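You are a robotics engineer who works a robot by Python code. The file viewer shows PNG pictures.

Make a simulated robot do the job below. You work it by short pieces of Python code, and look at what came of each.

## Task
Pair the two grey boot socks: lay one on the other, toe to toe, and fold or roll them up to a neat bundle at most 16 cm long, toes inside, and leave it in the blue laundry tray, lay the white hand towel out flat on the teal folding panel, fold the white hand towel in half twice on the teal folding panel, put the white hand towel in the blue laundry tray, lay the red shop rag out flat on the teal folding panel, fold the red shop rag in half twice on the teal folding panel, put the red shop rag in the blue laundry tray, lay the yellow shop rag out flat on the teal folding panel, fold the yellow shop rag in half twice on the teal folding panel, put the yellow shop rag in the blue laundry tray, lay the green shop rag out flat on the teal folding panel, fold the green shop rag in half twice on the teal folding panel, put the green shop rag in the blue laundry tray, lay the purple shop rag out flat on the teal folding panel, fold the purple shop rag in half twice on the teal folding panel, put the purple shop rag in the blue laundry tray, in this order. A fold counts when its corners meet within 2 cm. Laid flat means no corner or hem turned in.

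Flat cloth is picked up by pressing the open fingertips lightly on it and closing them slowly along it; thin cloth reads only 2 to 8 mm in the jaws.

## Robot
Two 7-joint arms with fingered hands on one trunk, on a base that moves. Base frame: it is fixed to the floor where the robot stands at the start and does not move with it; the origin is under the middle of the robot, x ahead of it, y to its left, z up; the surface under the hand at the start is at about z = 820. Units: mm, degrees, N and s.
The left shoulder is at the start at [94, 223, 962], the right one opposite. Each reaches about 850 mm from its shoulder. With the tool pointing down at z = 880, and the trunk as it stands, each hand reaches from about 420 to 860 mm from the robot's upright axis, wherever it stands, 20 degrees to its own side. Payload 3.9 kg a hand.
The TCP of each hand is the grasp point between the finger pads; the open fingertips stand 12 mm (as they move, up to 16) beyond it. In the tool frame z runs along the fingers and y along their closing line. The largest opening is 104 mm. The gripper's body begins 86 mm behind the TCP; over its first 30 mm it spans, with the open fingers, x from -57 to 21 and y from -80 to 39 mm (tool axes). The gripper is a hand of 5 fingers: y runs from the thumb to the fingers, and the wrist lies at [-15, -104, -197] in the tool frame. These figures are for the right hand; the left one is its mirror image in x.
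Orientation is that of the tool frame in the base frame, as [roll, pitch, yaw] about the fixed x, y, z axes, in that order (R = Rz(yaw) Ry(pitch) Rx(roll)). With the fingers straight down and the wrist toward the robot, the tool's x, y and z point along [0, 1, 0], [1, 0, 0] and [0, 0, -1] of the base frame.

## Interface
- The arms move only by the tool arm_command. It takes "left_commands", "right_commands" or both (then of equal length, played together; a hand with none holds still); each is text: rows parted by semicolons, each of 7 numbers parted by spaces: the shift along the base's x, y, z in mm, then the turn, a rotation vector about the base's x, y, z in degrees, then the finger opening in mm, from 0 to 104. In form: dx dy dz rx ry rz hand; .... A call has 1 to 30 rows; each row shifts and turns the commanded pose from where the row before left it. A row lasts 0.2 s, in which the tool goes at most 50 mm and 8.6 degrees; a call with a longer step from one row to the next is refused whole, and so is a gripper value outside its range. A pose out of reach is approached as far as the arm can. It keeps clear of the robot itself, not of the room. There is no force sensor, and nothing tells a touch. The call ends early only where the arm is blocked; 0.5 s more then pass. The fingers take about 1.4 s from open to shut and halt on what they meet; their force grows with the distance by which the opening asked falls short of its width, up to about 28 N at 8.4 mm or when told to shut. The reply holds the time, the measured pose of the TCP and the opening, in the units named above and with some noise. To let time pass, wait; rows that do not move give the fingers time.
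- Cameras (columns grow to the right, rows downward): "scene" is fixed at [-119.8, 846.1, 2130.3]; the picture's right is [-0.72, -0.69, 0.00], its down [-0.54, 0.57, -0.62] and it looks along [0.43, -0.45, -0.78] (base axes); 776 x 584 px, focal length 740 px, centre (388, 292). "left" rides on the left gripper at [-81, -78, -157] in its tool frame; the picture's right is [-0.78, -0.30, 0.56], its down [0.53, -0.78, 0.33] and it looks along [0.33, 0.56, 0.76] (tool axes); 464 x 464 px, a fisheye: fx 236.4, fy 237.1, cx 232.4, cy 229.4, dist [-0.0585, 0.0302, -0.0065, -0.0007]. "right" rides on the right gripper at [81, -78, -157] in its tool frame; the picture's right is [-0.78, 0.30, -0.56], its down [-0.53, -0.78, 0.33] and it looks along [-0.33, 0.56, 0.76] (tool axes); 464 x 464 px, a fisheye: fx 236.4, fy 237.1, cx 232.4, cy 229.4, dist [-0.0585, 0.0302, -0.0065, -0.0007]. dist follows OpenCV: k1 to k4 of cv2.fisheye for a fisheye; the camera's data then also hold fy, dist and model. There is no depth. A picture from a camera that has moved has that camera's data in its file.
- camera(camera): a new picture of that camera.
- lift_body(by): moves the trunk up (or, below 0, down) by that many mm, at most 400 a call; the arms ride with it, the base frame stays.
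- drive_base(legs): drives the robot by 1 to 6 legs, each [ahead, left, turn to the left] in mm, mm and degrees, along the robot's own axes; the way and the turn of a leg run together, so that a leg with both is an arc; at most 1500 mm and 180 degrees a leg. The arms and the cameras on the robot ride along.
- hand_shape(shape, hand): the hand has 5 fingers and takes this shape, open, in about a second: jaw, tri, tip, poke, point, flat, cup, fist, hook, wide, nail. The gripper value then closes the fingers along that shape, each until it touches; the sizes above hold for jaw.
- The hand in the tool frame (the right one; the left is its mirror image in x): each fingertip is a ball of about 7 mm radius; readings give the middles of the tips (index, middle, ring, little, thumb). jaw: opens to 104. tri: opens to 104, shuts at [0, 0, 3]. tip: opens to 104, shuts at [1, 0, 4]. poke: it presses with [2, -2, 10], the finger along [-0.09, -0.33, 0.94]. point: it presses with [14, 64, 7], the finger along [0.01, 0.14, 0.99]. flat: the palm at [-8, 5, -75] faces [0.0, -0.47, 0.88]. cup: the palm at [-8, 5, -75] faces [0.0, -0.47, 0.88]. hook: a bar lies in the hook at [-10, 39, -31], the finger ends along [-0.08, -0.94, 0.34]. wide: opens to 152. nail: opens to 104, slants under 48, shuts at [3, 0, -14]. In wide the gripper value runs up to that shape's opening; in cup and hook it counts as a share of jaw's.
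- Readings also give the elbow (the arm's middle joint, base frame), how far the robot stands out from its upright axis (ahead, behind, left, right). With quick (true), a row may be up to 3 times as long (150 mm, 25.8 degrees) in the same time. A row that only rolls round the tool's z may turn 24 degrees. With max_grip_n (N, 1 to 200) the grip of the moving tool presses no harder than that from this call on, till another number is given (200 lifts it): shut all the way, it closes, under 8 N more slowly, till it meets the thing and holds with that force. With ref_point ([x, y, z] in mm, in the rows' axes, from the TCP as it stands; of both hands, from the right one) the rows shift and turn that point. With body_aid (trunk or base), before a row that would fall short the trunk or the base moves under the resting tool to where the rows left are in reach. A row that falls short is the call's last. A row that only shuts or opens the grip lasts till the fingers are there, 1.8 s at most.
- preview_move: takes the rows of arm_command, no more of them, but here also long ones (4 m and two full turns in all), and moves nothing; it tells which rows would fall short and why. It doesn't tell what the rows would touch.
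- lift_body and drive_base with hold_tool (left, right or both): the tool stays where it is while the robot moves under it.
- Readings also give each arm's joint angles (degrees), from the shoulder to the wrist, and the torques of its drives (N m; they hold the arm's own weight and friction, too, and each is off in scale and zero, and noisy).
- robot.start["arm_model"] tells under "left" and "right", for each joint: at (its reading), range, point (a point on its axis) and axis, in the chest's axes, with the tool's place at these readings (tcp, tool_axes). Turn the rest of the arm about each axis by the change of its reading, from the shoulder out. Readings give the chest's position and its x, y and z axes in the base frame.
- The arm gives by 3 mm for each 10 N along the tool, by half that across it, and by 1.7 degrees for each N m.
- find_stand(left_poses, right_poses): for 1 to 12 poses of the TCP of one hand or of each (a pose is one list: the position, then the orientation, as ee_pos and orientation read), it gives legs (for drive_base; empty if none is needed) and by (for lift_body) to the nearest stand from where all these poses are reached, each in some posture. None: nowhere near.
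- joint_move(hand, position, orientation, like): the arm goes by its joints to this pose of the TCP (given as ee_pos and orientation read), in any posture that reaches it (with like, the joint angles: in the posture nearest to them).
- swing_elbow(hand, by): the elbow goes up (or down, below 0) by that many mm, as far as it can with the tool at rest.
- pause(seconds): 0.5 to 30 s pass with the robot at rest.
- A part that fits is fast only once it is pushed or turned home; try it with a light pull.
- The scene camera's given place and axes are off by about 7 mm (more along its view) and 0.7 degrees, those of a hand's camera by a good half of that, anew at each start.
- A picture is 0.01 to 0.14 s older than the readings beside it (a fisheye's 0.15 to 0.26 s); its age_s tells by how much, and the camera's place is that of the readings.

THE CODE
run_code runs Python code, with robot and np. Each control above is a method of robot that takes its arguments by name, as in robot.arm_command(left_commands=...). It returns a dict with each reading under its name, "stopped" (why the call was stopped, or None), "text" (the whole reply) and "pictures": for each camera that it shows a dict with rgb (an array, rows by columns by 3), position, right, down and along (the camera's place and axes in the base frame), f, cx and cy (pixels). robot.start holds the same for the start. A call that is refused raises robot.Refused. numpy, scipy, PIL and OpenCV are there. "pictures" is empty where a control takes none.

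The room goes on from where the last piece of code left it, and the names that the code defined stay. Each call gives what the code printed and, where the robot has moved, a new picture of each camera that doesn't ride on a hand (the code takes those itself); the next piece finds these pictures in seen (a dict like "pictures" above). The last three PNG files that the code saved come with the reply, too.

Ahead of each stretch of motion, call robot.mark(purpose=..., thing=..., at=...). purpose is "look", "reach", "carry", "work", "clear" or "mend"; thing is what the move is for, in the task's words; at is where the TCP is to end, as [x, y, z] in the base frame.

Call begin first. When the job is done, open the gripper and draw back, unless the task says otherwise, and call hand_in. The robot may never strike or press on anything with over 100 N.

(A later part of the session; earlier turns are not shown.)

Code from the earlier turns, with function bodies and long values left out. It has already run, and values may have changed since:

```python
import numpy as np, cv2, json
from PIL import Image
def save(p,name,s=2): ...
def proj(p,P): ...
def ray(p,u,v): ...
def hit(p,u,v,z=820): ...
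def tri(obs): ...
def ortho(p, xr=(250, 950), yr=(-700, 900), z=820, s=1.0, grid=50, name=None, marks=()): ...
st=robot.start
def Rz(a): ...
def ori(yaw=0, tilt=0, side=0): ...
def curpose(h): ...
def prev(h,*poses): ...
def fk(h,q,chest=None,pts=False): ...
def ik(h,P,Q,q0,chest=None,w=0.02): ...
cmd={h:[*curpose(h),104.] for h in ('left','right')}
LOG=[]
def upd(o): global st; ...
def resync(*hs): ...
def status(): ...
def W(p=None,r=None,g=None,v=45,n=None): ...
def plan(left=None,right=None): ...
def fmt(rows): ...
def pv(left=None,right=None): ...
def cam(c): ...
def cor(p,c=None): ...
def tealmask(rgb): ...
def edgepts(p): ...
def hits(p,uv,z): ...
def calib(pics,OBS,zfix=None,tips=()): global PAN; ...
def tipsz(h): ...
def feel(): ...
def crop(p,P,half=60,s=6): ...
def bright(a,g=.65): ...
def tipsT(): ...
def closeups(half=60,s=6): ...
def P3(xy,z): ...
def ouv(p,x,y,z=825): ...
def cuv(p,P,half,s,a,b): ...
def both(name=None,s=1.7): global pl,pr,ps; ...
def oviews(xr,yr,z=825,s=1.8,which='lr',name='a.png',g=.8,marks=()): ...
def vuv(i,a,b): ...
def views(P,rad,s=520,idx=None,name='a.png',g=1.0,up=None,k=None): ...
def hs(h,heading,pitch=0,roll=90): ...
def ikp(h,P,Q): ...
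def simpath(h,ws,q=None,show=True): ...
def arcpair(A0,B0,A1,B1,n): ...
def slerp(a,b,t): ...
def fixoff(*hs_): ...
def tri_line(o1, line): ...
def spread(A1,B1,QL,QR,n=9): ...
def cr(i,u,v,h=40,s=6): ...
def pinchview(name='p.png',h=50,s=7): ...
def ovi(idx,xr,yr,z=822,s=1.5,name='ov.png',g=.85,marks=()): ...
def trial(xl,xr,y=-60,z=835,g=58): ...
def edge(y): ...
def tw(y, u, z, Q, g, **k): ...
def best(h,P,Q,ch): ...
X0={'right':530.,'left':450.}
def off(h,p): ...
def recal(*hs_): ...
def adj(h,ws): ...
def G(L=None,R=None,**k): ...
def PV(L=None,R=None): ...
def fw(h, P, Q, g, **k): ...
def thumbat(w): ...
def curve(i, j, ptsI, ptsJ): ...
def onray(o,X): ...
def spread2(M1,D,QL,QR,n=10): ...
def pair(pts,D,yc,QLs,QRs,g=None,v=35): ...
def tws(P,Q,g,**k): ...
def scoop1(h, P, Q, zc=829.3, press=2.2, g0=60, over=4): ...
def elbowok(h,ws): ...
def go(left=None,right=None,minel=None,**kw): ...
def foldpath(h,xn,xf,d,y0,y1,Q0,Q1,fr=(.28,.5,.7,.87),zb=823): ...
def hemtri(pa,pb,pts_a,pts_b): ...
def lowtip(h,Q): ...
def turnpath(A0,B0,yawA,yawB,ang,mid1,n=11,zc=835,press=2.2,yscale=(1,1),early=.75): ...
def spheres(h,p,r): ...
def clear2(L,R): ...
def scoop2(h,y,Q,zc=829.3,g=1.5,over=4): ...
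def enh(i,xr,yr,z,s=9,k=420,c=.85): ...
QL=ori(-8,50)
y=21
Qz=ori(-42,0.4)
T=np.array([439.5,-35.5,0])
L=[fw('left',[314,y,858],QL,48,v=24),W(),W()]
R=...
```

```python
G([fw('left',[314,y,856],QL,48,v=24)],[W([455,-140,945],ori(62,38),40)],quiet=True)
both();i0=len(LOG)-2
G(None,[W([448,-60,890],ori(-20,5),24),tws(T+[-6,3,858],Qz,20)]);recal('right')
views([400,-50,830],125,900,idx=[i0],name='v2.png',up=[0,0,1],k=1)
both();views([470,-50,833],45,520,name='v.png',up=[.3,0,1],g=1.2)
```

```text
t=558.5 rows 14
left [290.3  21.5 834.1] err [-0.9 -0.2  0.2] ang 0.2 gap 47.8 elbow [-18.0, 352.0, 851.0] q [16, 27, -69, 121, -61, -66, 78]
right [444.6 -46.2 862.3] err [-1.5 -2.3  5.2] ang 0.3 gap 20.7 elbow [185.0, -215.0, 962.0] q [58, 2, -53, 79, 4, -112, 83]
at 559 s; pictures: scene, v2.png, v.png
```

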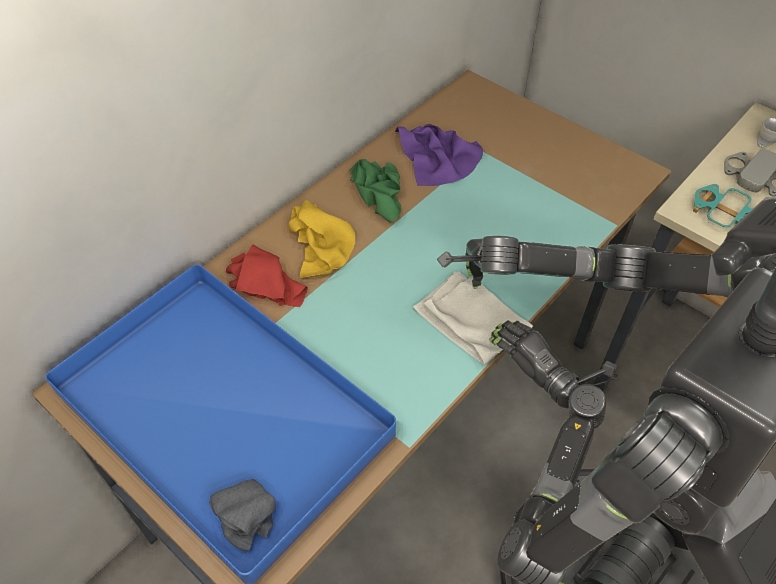

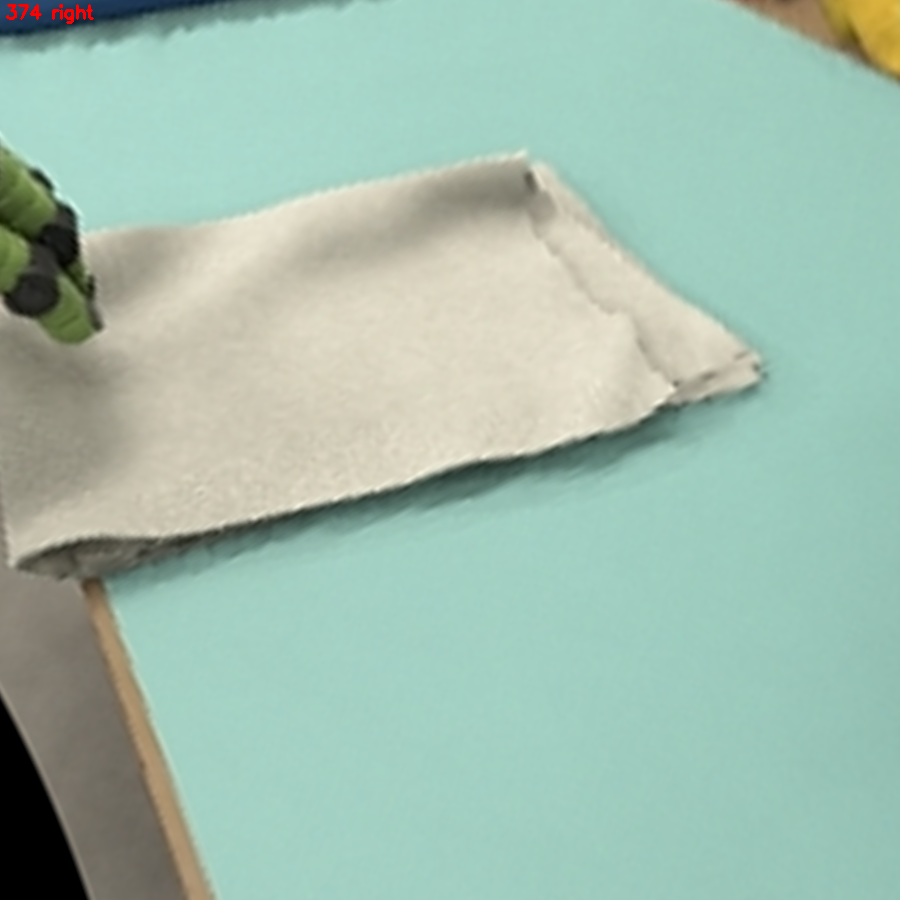

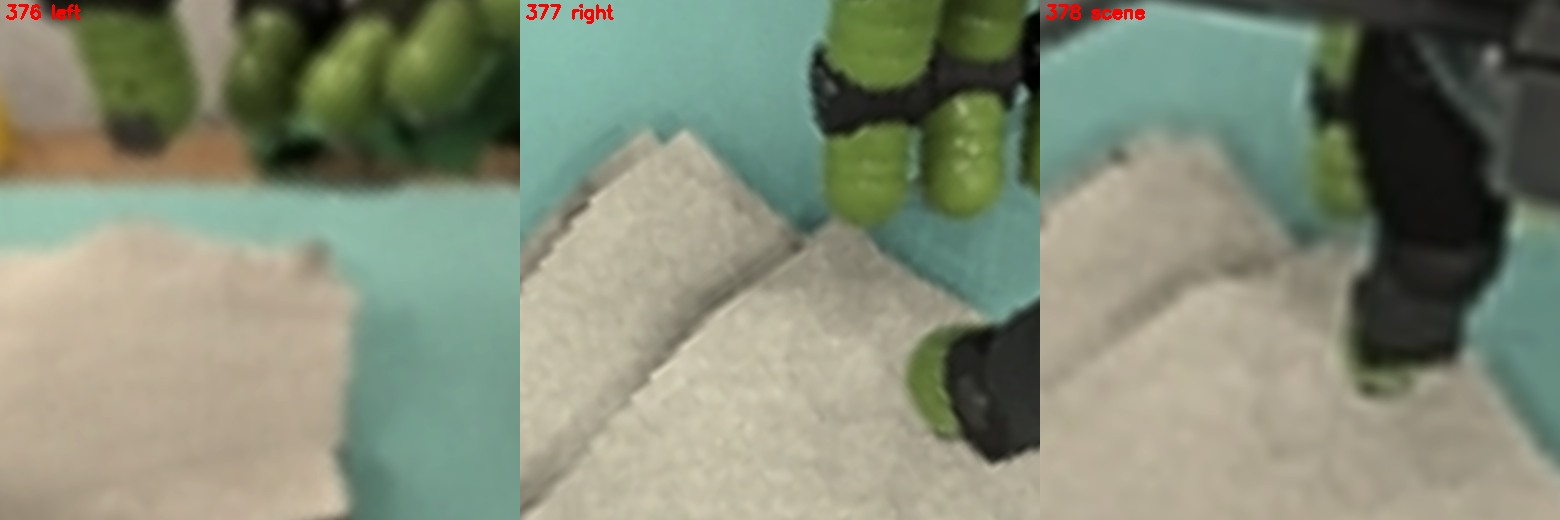

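```python
tp,e=tri([vuv(374,675,388),vuv(377,845,218)]);print(tp,e,tri([vuv(374,762,378),vuv(377,686,130)]),tri([vuv(374,762,360),vuv(377,648,128)]))
I=tp[:2]+[-3,3.5]  # index ball on the tip
T=np.r_[I,0]-Qz.apply([6,34,0]);T[2]=0;print(T)
R=[tws(T+[-4,2,845],Qz,20,v=13),tws(T+[0,0,834],Qz,20,v=7),tws(T+[0,0,831],Qz,20),W(n=1)]
G(None,R,quiet=True);print(tipsz('right').round(1))
G(None,[W(g=0,n=4),W(n=1)],quiet=True,max_grip_n=8);print(tipsz('right').round(1),st['right_finger_gap'])
p=cmd['right'][0]+off('right',cmd['right'][0])
G(None,[W(p+[2,0,8],v=8),W(p+[16,-1,9],v=7)],quiet=True)
both();views([480,-50,833],45,520,name='v.png',up=[.3,0,1],g=1.2);oviews((240,580),(-130,150),z=826,s=2.6,which='s',name='ov.png')
```

```text
[465.5 -61.7 838.1] [0.1, 0.1] (array([498.8, -61.2, 830.5]), [0.4, 0.4]) (array([503.3, -55.4, 832. ]), [0.7, 0.7])
[433.21890803 -39.90898275   0.        ]
[[461.5 -57.  832. ]
 [450.6 -69.9 832.9]
 [439.7 -81.3 836.8]
 [431.  -94.5 848.6]
 [431.5 -37.9 833.6]]
[[457.9 -53.1 832.5]
 [446.7 -66.9 831.3]
 [433.8 -75.7 835.2]
 [424.  -88.6 846.3]
 [442.6 -46.3 833.8]] 10.9
at 563 s; pictures: scene, v.png, ov.png
```

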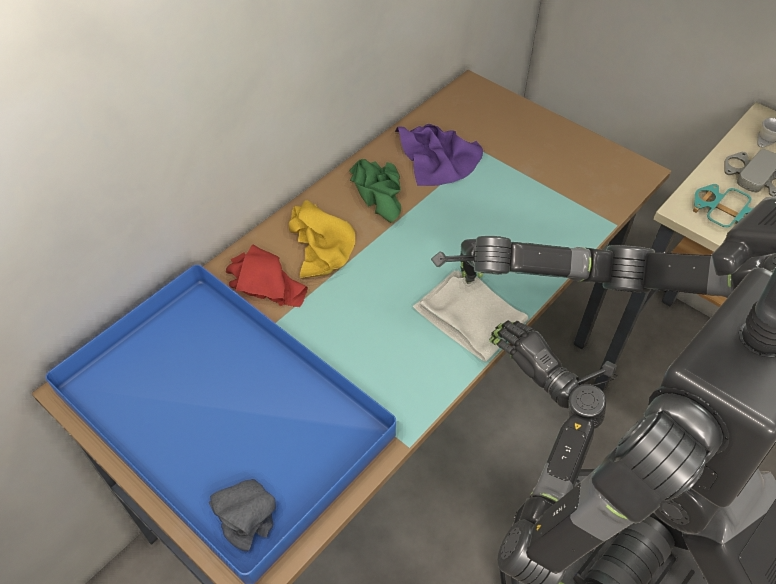

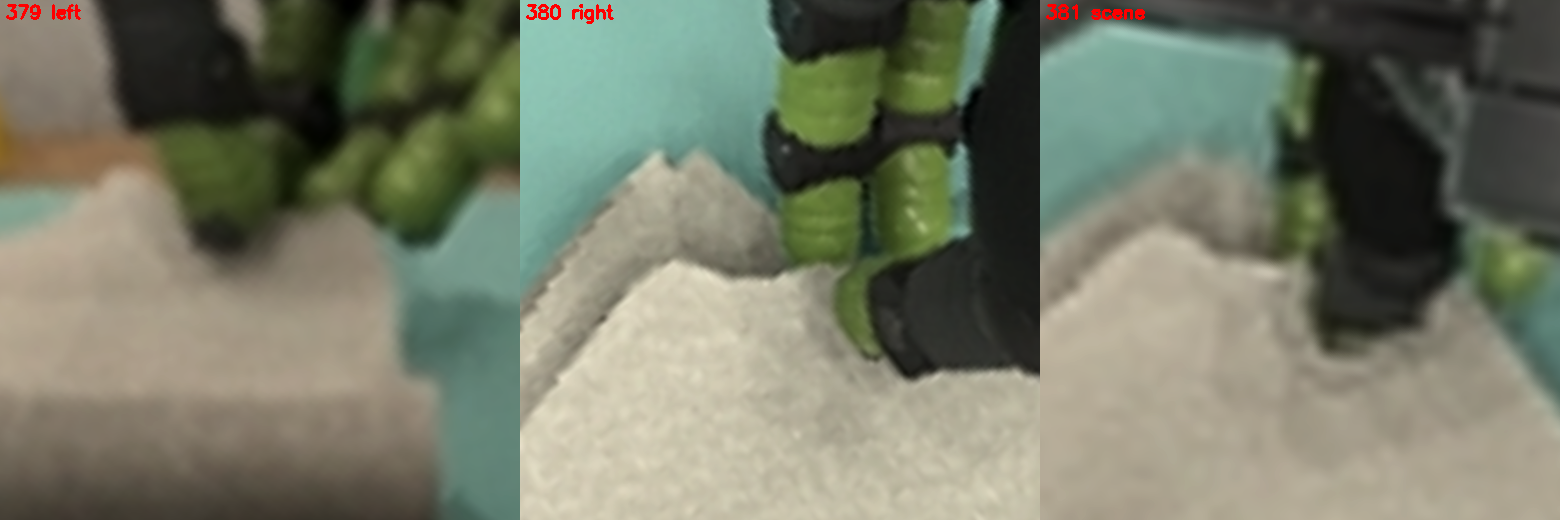

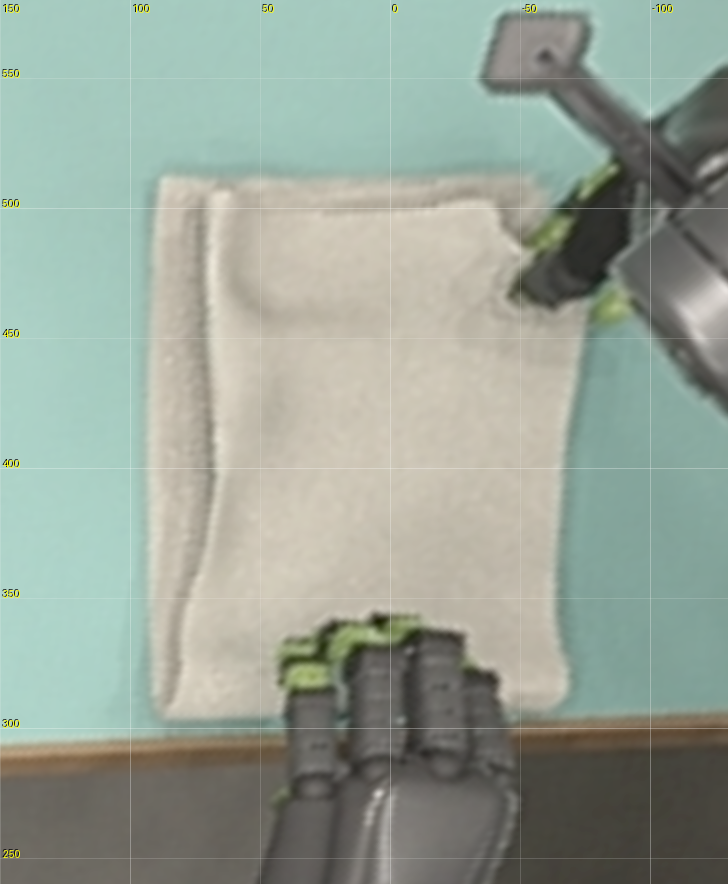

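```python
G(None,[W(p+[21,0,7],v=7),W(p+[22,0,0],v=5),W(n=1)],quiet=True);tz=tipsz('right');print(tz.round(1))
T2=tz[4].copy();T2[2]=831
G(None,[tws(T2+[1,0,0],Qz,12,n=2),tws(T2+[3,1,0],Qz,19,n=2),W(n=2)],quiet=True);print(tipsz('right').round(1))
robot.mark(purpose='clear',thing='white hand towel',at=[480,-130,920])
G(None,[tws(T2+[3,1,22],Qz,20,v=12),W([470,-125,905],ori(0,12),36)])
both();views([490,-50,833],45,520,name='v.png',up=[.3,0,1],g=1.2);oviews((240,580),(-130,150),z=826,s=2.6,which='rs',name='ov.png')
```

```text
[[480.3 -52.3 832.7]
 [469.  -64.9 832.6]
 [456.  -75.7 835.8]
 [445.5 -86.7 848.2]
 [466.1 -46.5 834.7]]
[[495.8 -60.8 832.4]
 [484.3 -72.7 831.4]
 [473.  -84.5 834.4]
 [463.3 -97.5 846.7]
 [474.  -49.4 833.5]]
t=567.9 rows 8
left [289.7  20.7 836.2] err [-1.5 -1.   2.3] ang 0.3 gap 47.8 elbow [-18.0, 352.0, 851.0] q [16, 27, -69, 121, -61, -66, 78]
right [ 472.  -124.7  902.1] err [2.  0.3 2.1] ang 0.4 gap 36.7 elbow [150.0, -362.0, 970.0] q [55, 28, -50, 102, 19, -82, 51]
at 568 s; pictures: scene, v.png, ov.png
```

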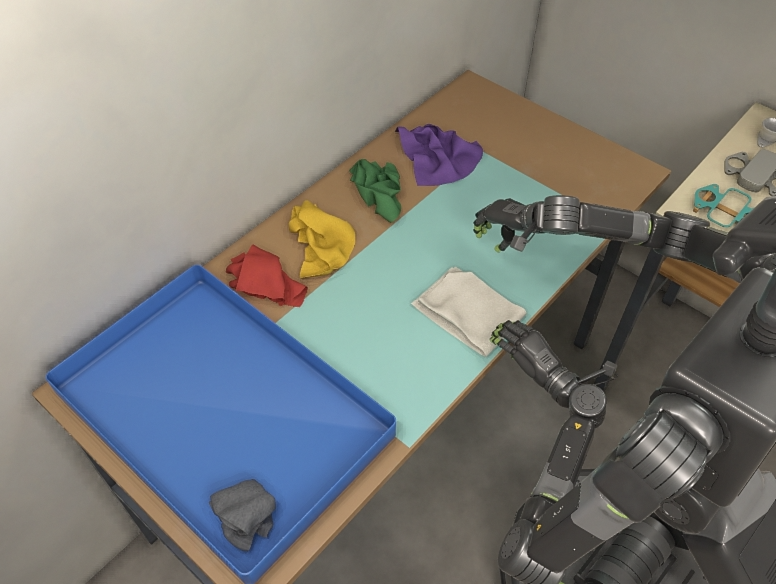

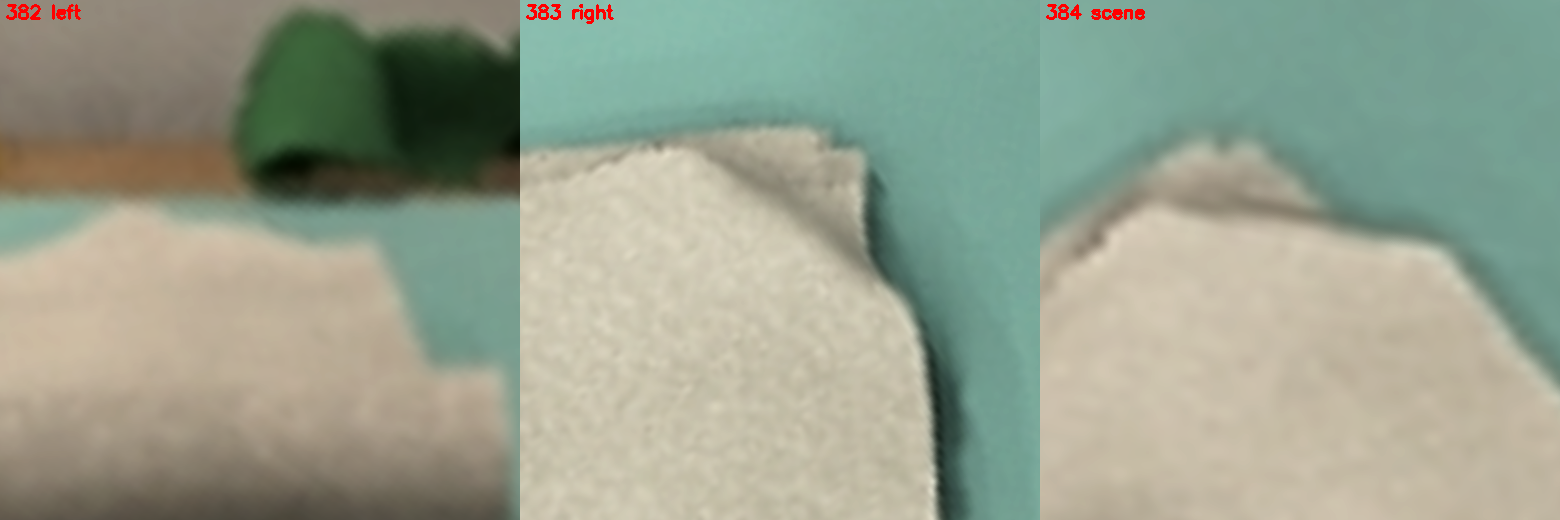

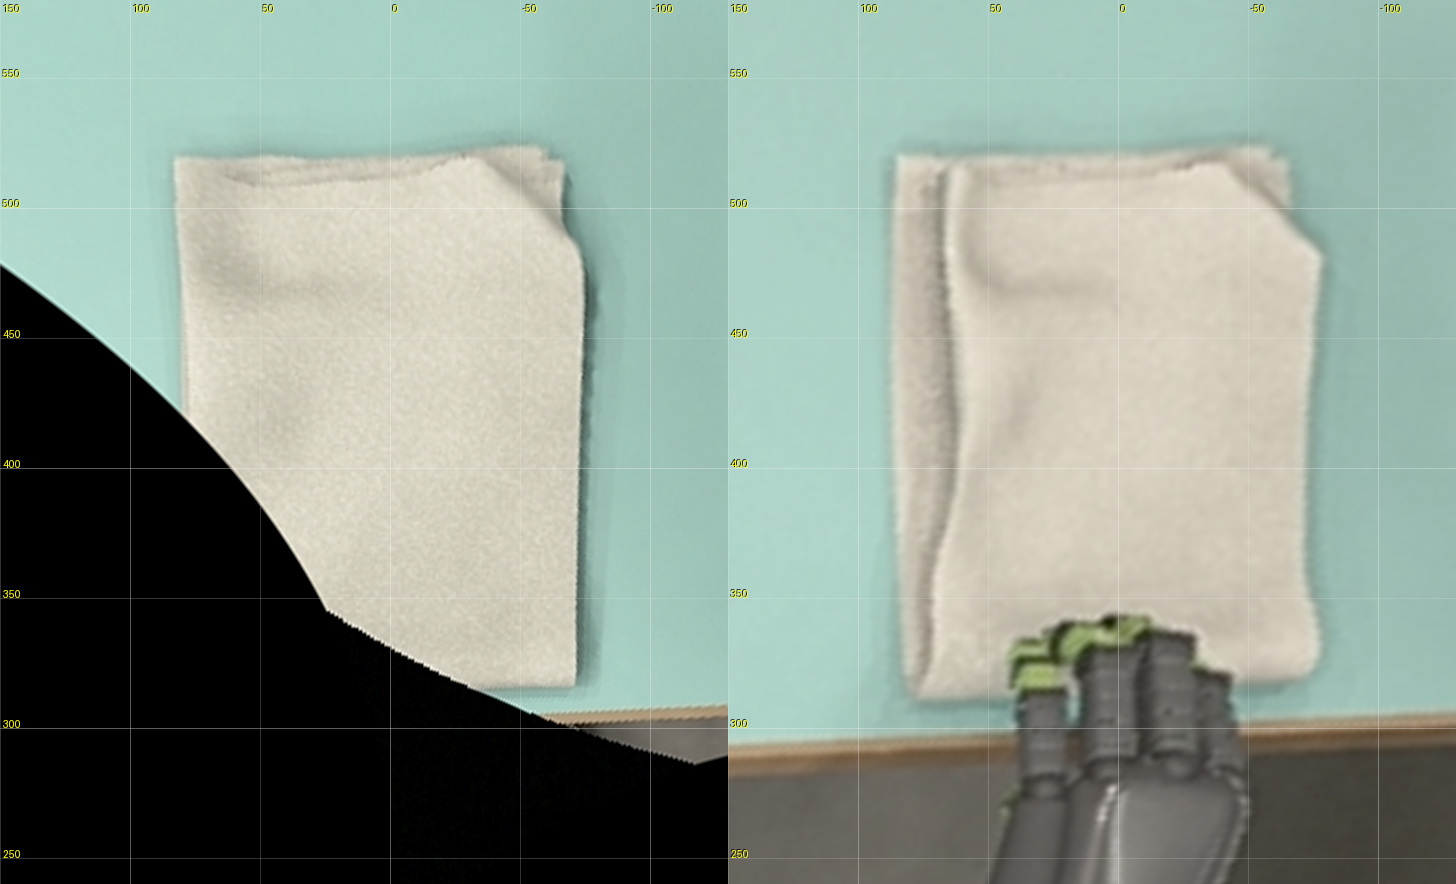

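```python
recal('left')
Image.fromarray(enh(383,(480,535),(-85,-30),830,s=12)).save('v.png')
robot.mark(purpose='reach',thing='white hand towel',at=[275,8,800])
y=6
L=[fw('left',[338,y,866],QL,78,v=25,n=3),W(n=1),fw('left',[343,y,842],QL,78,v=14),fw('left',[343,y,827],QL,78,v=8),W(n=1)]
G(L,None,quiet=True);print(tipsz('left').round(1))
G([fw('left',[edge(y)+5,y,827],QL,78,v=9),W(n=1)],None,quiet=True);print(tipsz('left').round(1))
both();oviews((240,580),(-130,150),z=826,s=2.6,which='rs',name='ov.png')
```

```text
[[343.5  -1.5 828.6]
 [346.3  15.9 829.4]
 [345.2  32.3 831.9]
 [336.1  48.1 837.7]
 [284.   13.  758.5]]
[[301.3  -1.  828.6]
 [303.5  15.2 828.9]
 [303.   32.6 832. ]
 [293.9  48.3 837.8]
 [242.   13.1 758.5]]
at 572 s; pictures: scene, v.png, ov.png
```

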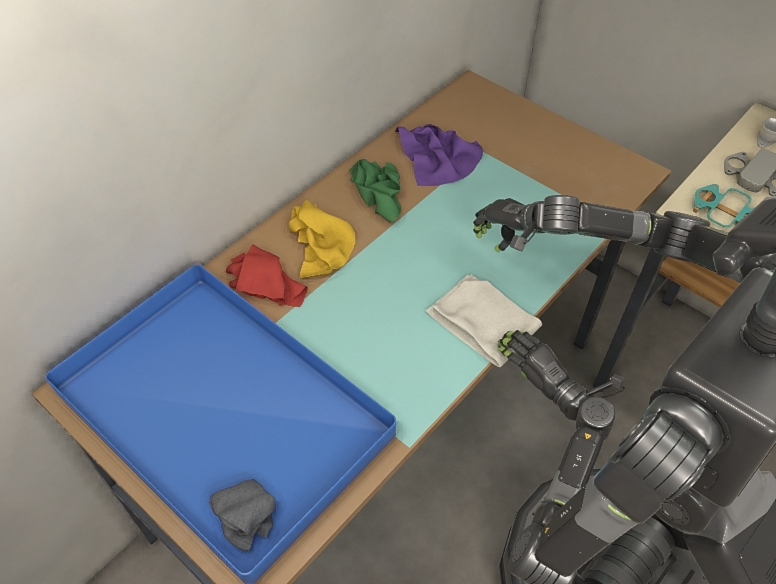

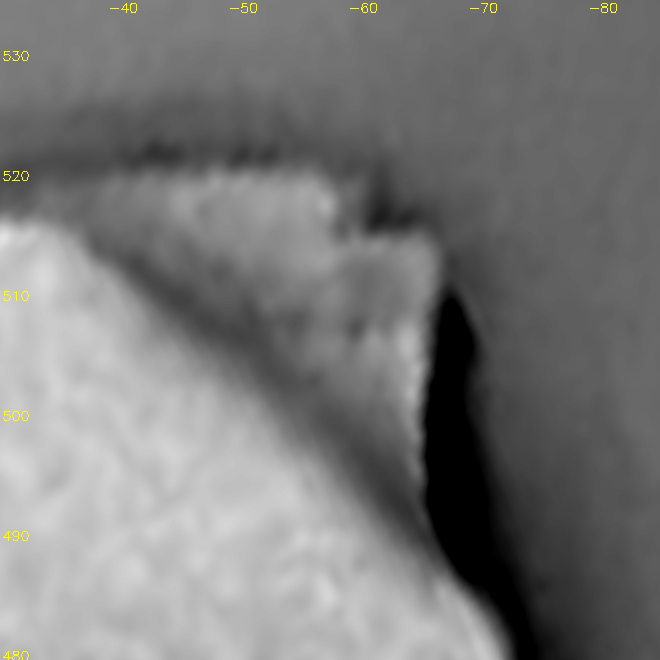

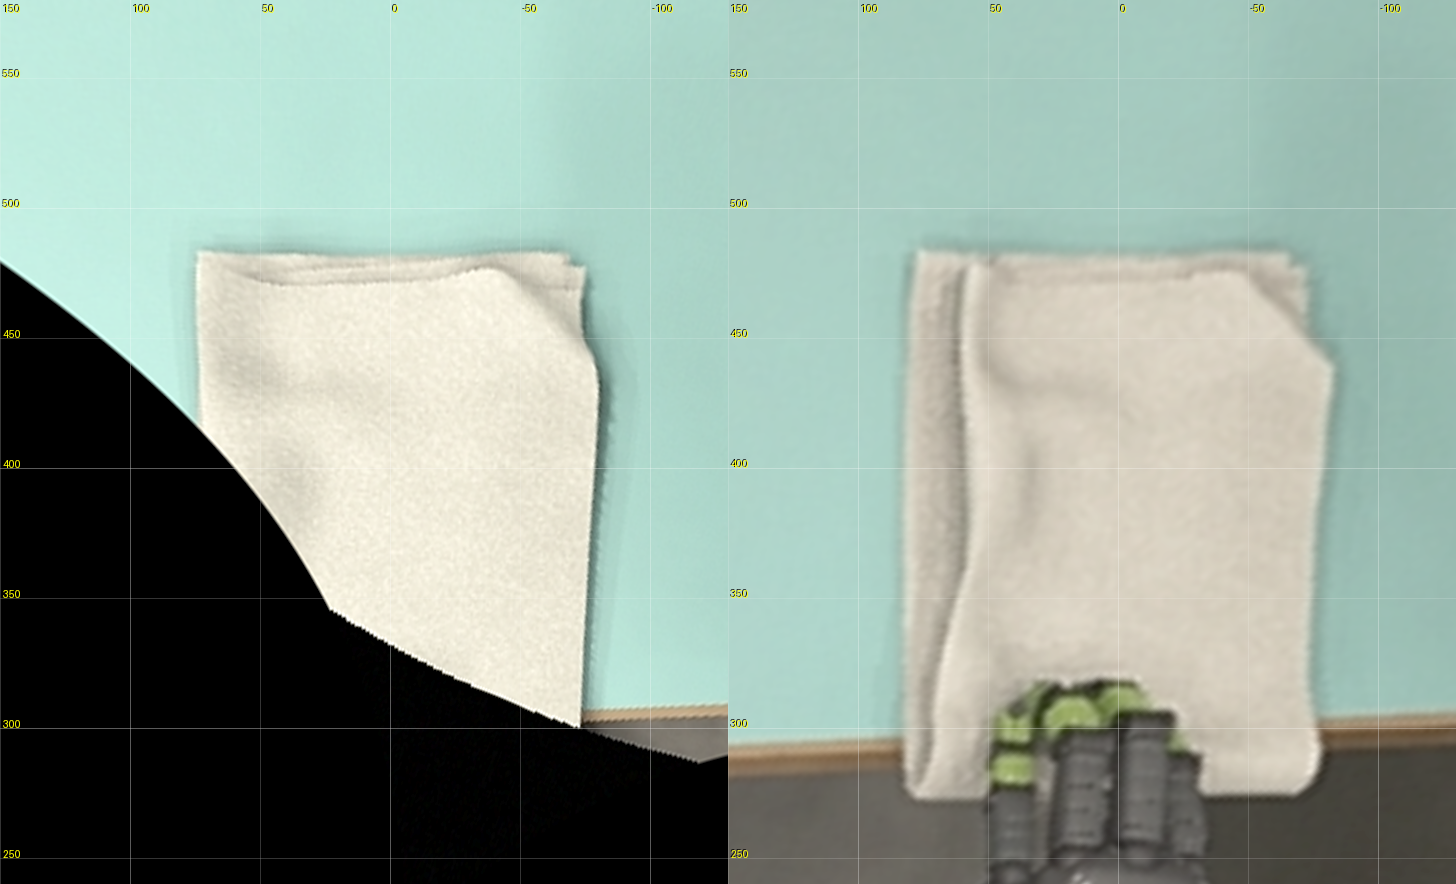

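```python
xe=edge(y)+5
L=[fw('left',[xe,y,829.5],QL,30,n=5),fw('left',[xe-.5,y,831],QL,14,n=2),fw('left',[xe-3.5,y,838],QL,1.5,n=2),W(n=2)]
G(L,None,max_grip_n=12,quiet=True);tipsT();print(st['left_finger_gap'])
robot.mark(purpose='carry',thing='white hand towel',at=[525,650,845])
L=[W([325,8,885],v=22),W([400,20,985],v=28),W([425,40,1045],v=28)]
R=[W(),W([440,-190,960],ori(25,30),44),W([420,-220,980],ori(35,40),46)]
print(clear2(L,R));G(L,R)
both('b.png');views([450,40,940],130,780,idx=[-2,-1],name='v.png',up=[0,0,1])
```

```text
[[-7.1, 5.6, 4.8], [10.8, 2.9, 4.7], [28.5, 0.8, -0.2], [43.3, 1.6, -12.3], [0.0, -11.7, 4.1]] [[6.2, 25.1, 4.1], [-10.4, 25.3, 4.0], [-27.0, 26.6, -0.3], [-43.0, 27.1, -11.4], [0.4, -26.6, 3.4]]
0.2
(90, 6)
t=578.3 rows 11
left [ 424.4   42.  1046.1] err [-0.6  2.   2.1] ang 0.4 gap 0.2 elbow [132.0, 327.0, 924.0] q [47, 22, -49, 124, -16, -74, 51]
right [ 421.1 -220.2  977. ] err [ 1.1 -0.2  2.4] ang 0.2 gap 45.8 elbow [13.0, -523.0, 1058.0] q [46, 69, -48, 114, 62, -16, 12]
at 579 s; pictures: scene, b.png, v.png
```

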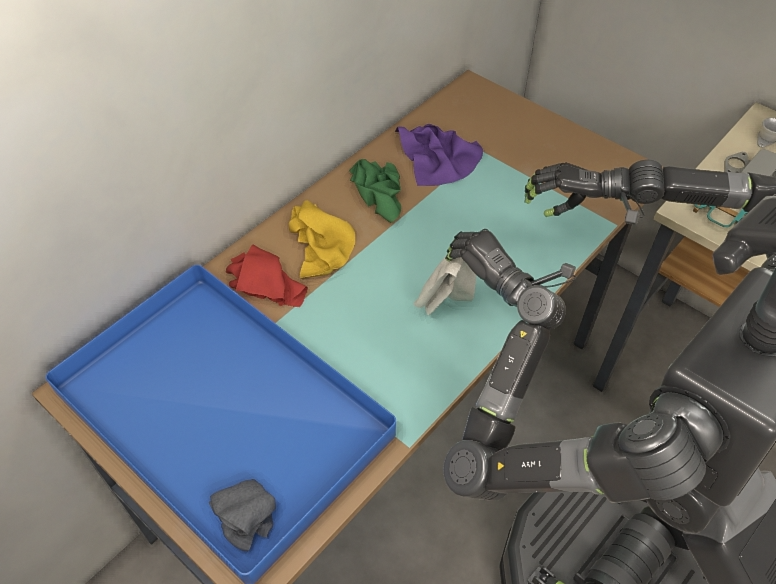

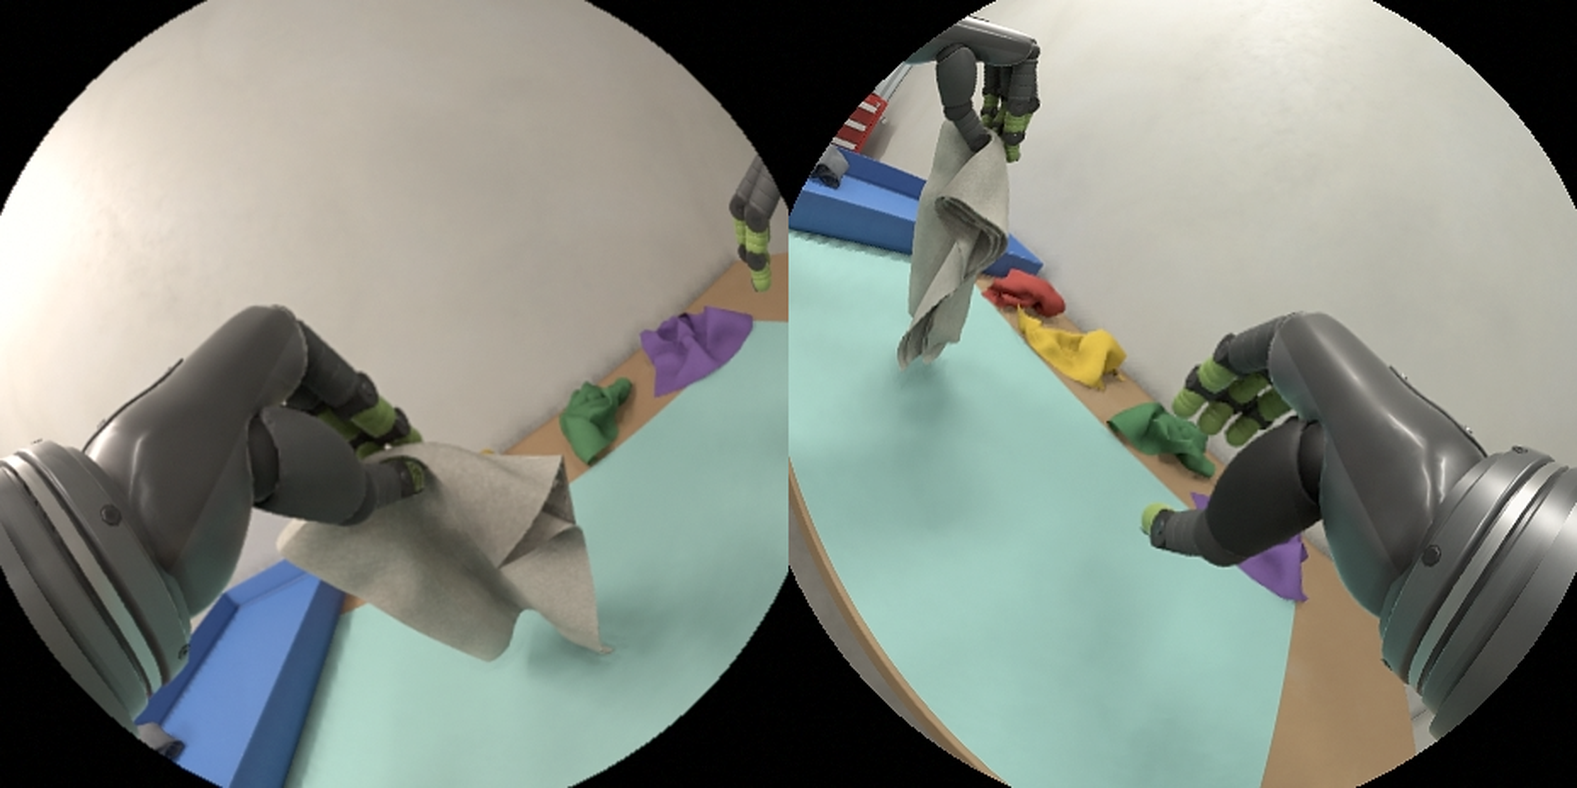

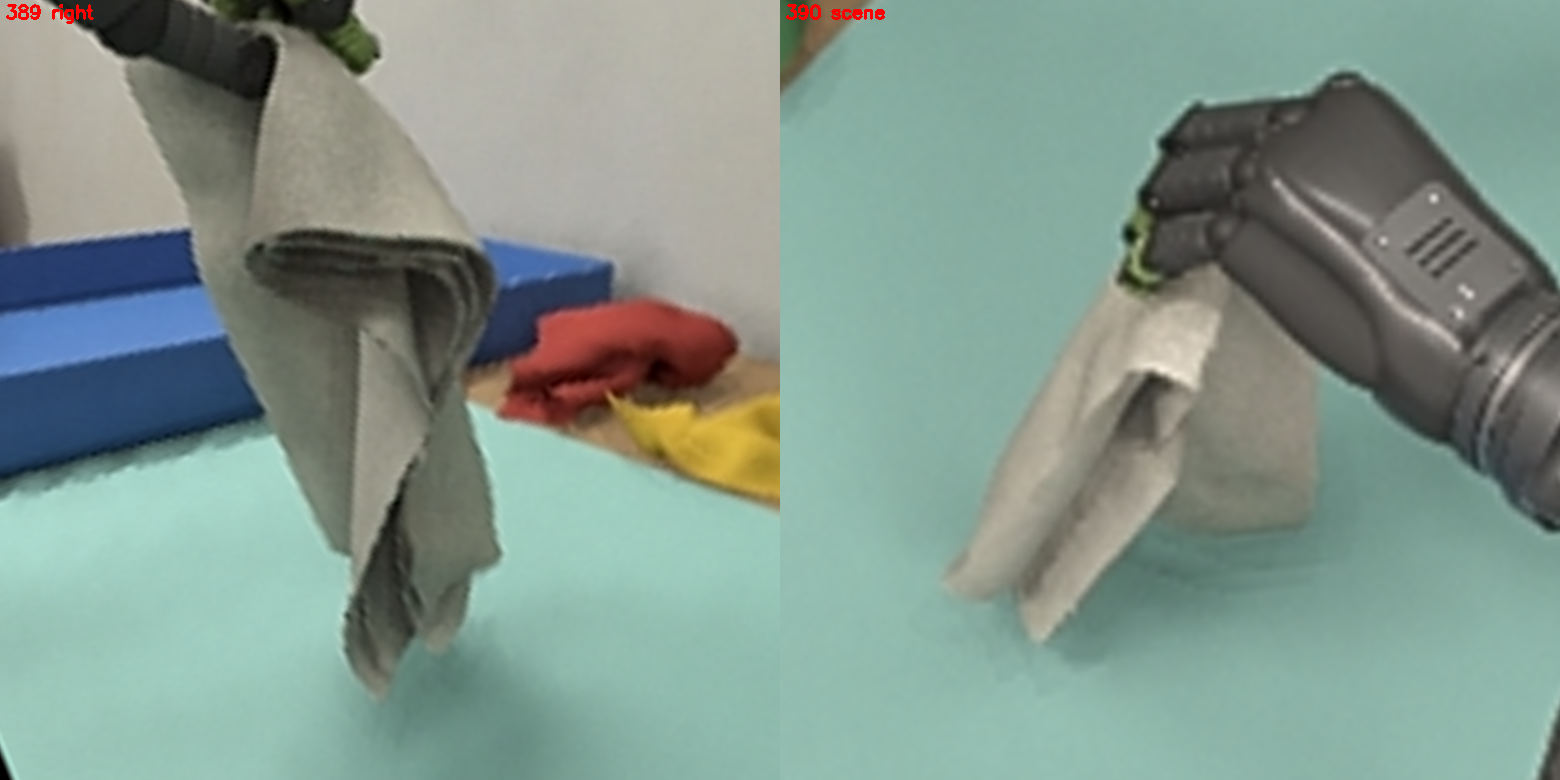

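```python
robot.mark(purpose='carry',thing='white hand towel',at=[830,650,1040])
G([W([470,130,1105],ori(-4,45),v=35)],None,quiet=True)
o=upd(robot.drive_base(legs=[[142,246,0]]));print(o['stopped'],st['robot x, y, heading'],st['chest position']);resync();X0['left']=cmd['left'][0][0];X0['right']=cmd['right'][0][0];status()
L=[W([720,540,1105],ori(2,45),v=35),W([825,645,1090],ori(3,45),v=28),W([835,650,1040],v=16),W(n=2)]
print(PV(L,None))
```

```text
None [26.5, 245.9, 0.0] [14.8, 245.8, 1145.2]
left [ 613.2  378.8 1103.3] err [0. 0. 0.] ang 0.0 gap 0.2 elbow [296.0, 618.0, 978.0] q [56, 29, -38, 119, 5, -77, 44]
right [563.1  27.4 977.1] err [0. 0. 0.] ang 0.0 gap 45.8 elbow [151.0, -277.0, 1056.0] q [46, 69, -48, 114, 62, -16, 12]
left maxerr 0 min elbow z 982 min wrist z 1108 q [73, 32, -39, 44, 43, -20, 6] elbow [323.0, 634.0, 1058.0] wrist [621.0, 654.0, 1108.0]
every row is in reach
at 585 s; pictures: scene
```

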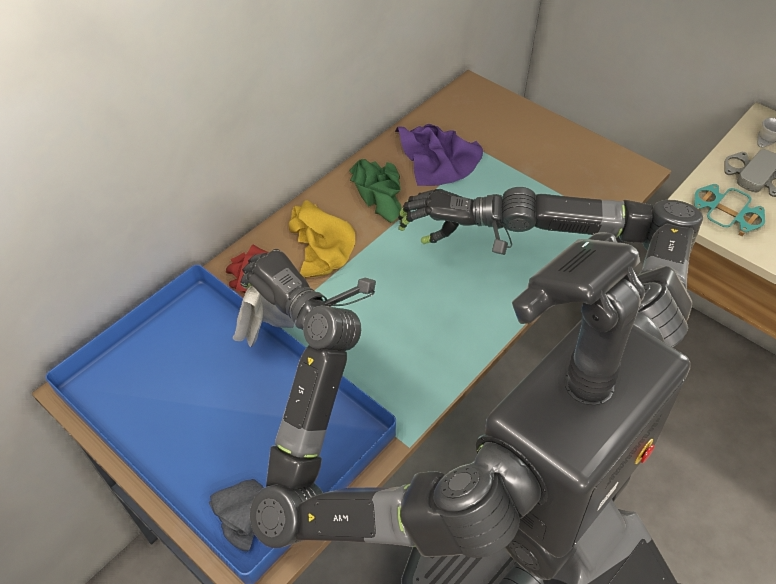

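```python
L=[W([720,540,1105],ori(2,45),v=35),W([825,645,1085],ori(3,45),v=28),W([832,650,1032],v=16),W(n=2),W([765,649,1018],ori(3,42),v=18),W([665,647,968],ori(3,36),v=22),W([590,645,905],ori(3,30),v=20)]
R=[W([590,120,975],ori(42,36)),W([610,215,970],ori(50,33))]
print(clear2(L,R+[W()]*5),PV(L,R))
G(L,R)
both('b.png');views([660,645,860],150,780,idx=[-2,-1],name='v.png',up=[0,0,1])
```

```text
left maxerr 0 min elbow z 982 min wrist z 1023 q [20, 61, -18, 106, 24, -40, 43] elbow [117.0, 753.0, 991.0] wrist [400.0, 650.0, 1023.0]
right maxerr 0 min elbow z 1017 min wrist z 1065 q [64, 37, -59, 96, 67, -33, 1] elbow [293.0, -161.0, 1017.0] wrist [496.0, 56.0, 1079.0]
(289, 0) every row is in reach
t=594.4 rows 33
left [588.9 646.2 906.7] err [-1.1  1.2  1.9] ang 0.2 gap 0.2 elbow [113.0, 751.0, 995.0] q [20, 61, -18, 107, 24, -40, 43]
right [607.5 214.4 971.5] err [-2.5 -0.6  1.1] ang 0.3 gap 45.8 elbow [289.0, -163.0, 1015.0] q [63, 37, -58, 98, 66, -34, 1]
at 595 s; pictures: scene, b.png, v.png
```

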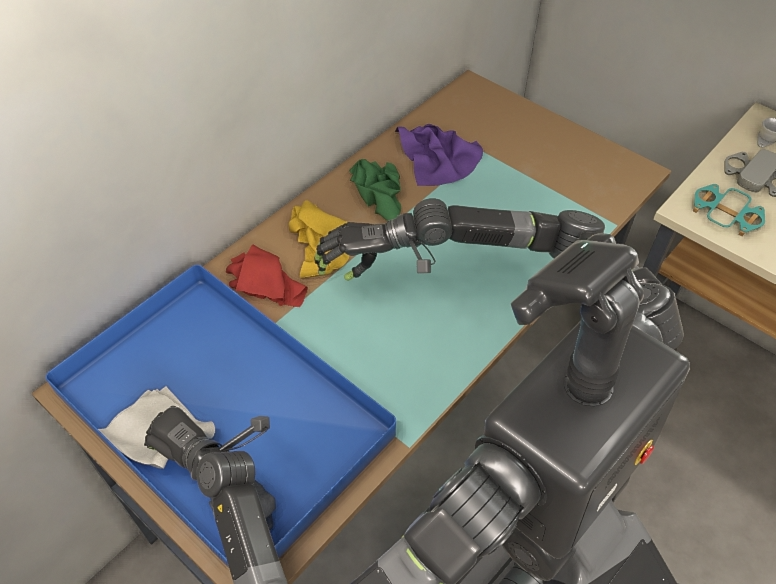

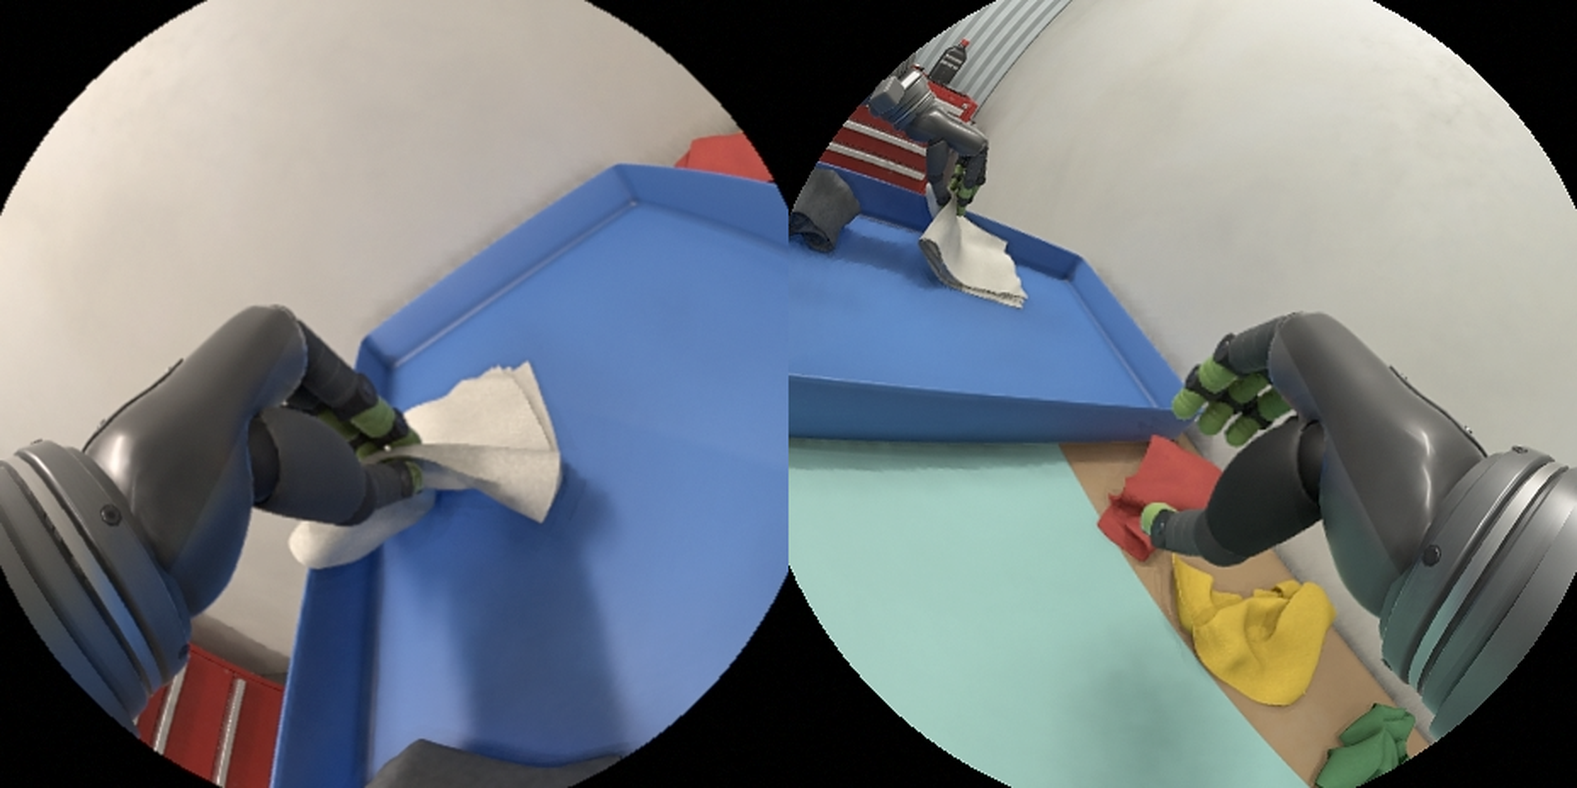

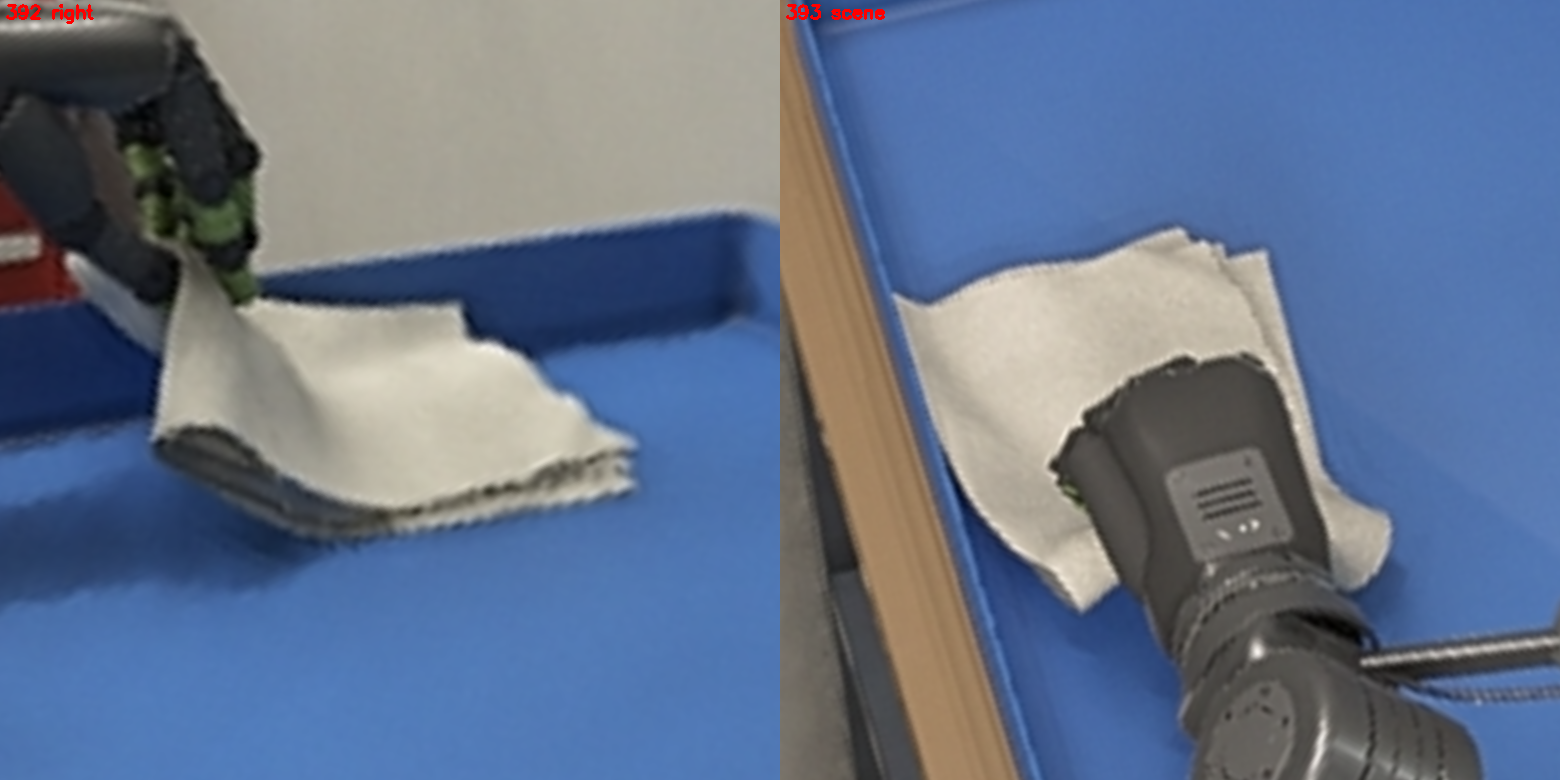

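```python
oviews((520,820),(520,780),z=828,s=2.6,which='ls',name='ov.png')
views([745,605,832],50,520,name='v.png',up=[0.2,0,1])
```

```text
at 595 s; pictures: ov.png, v.png
```

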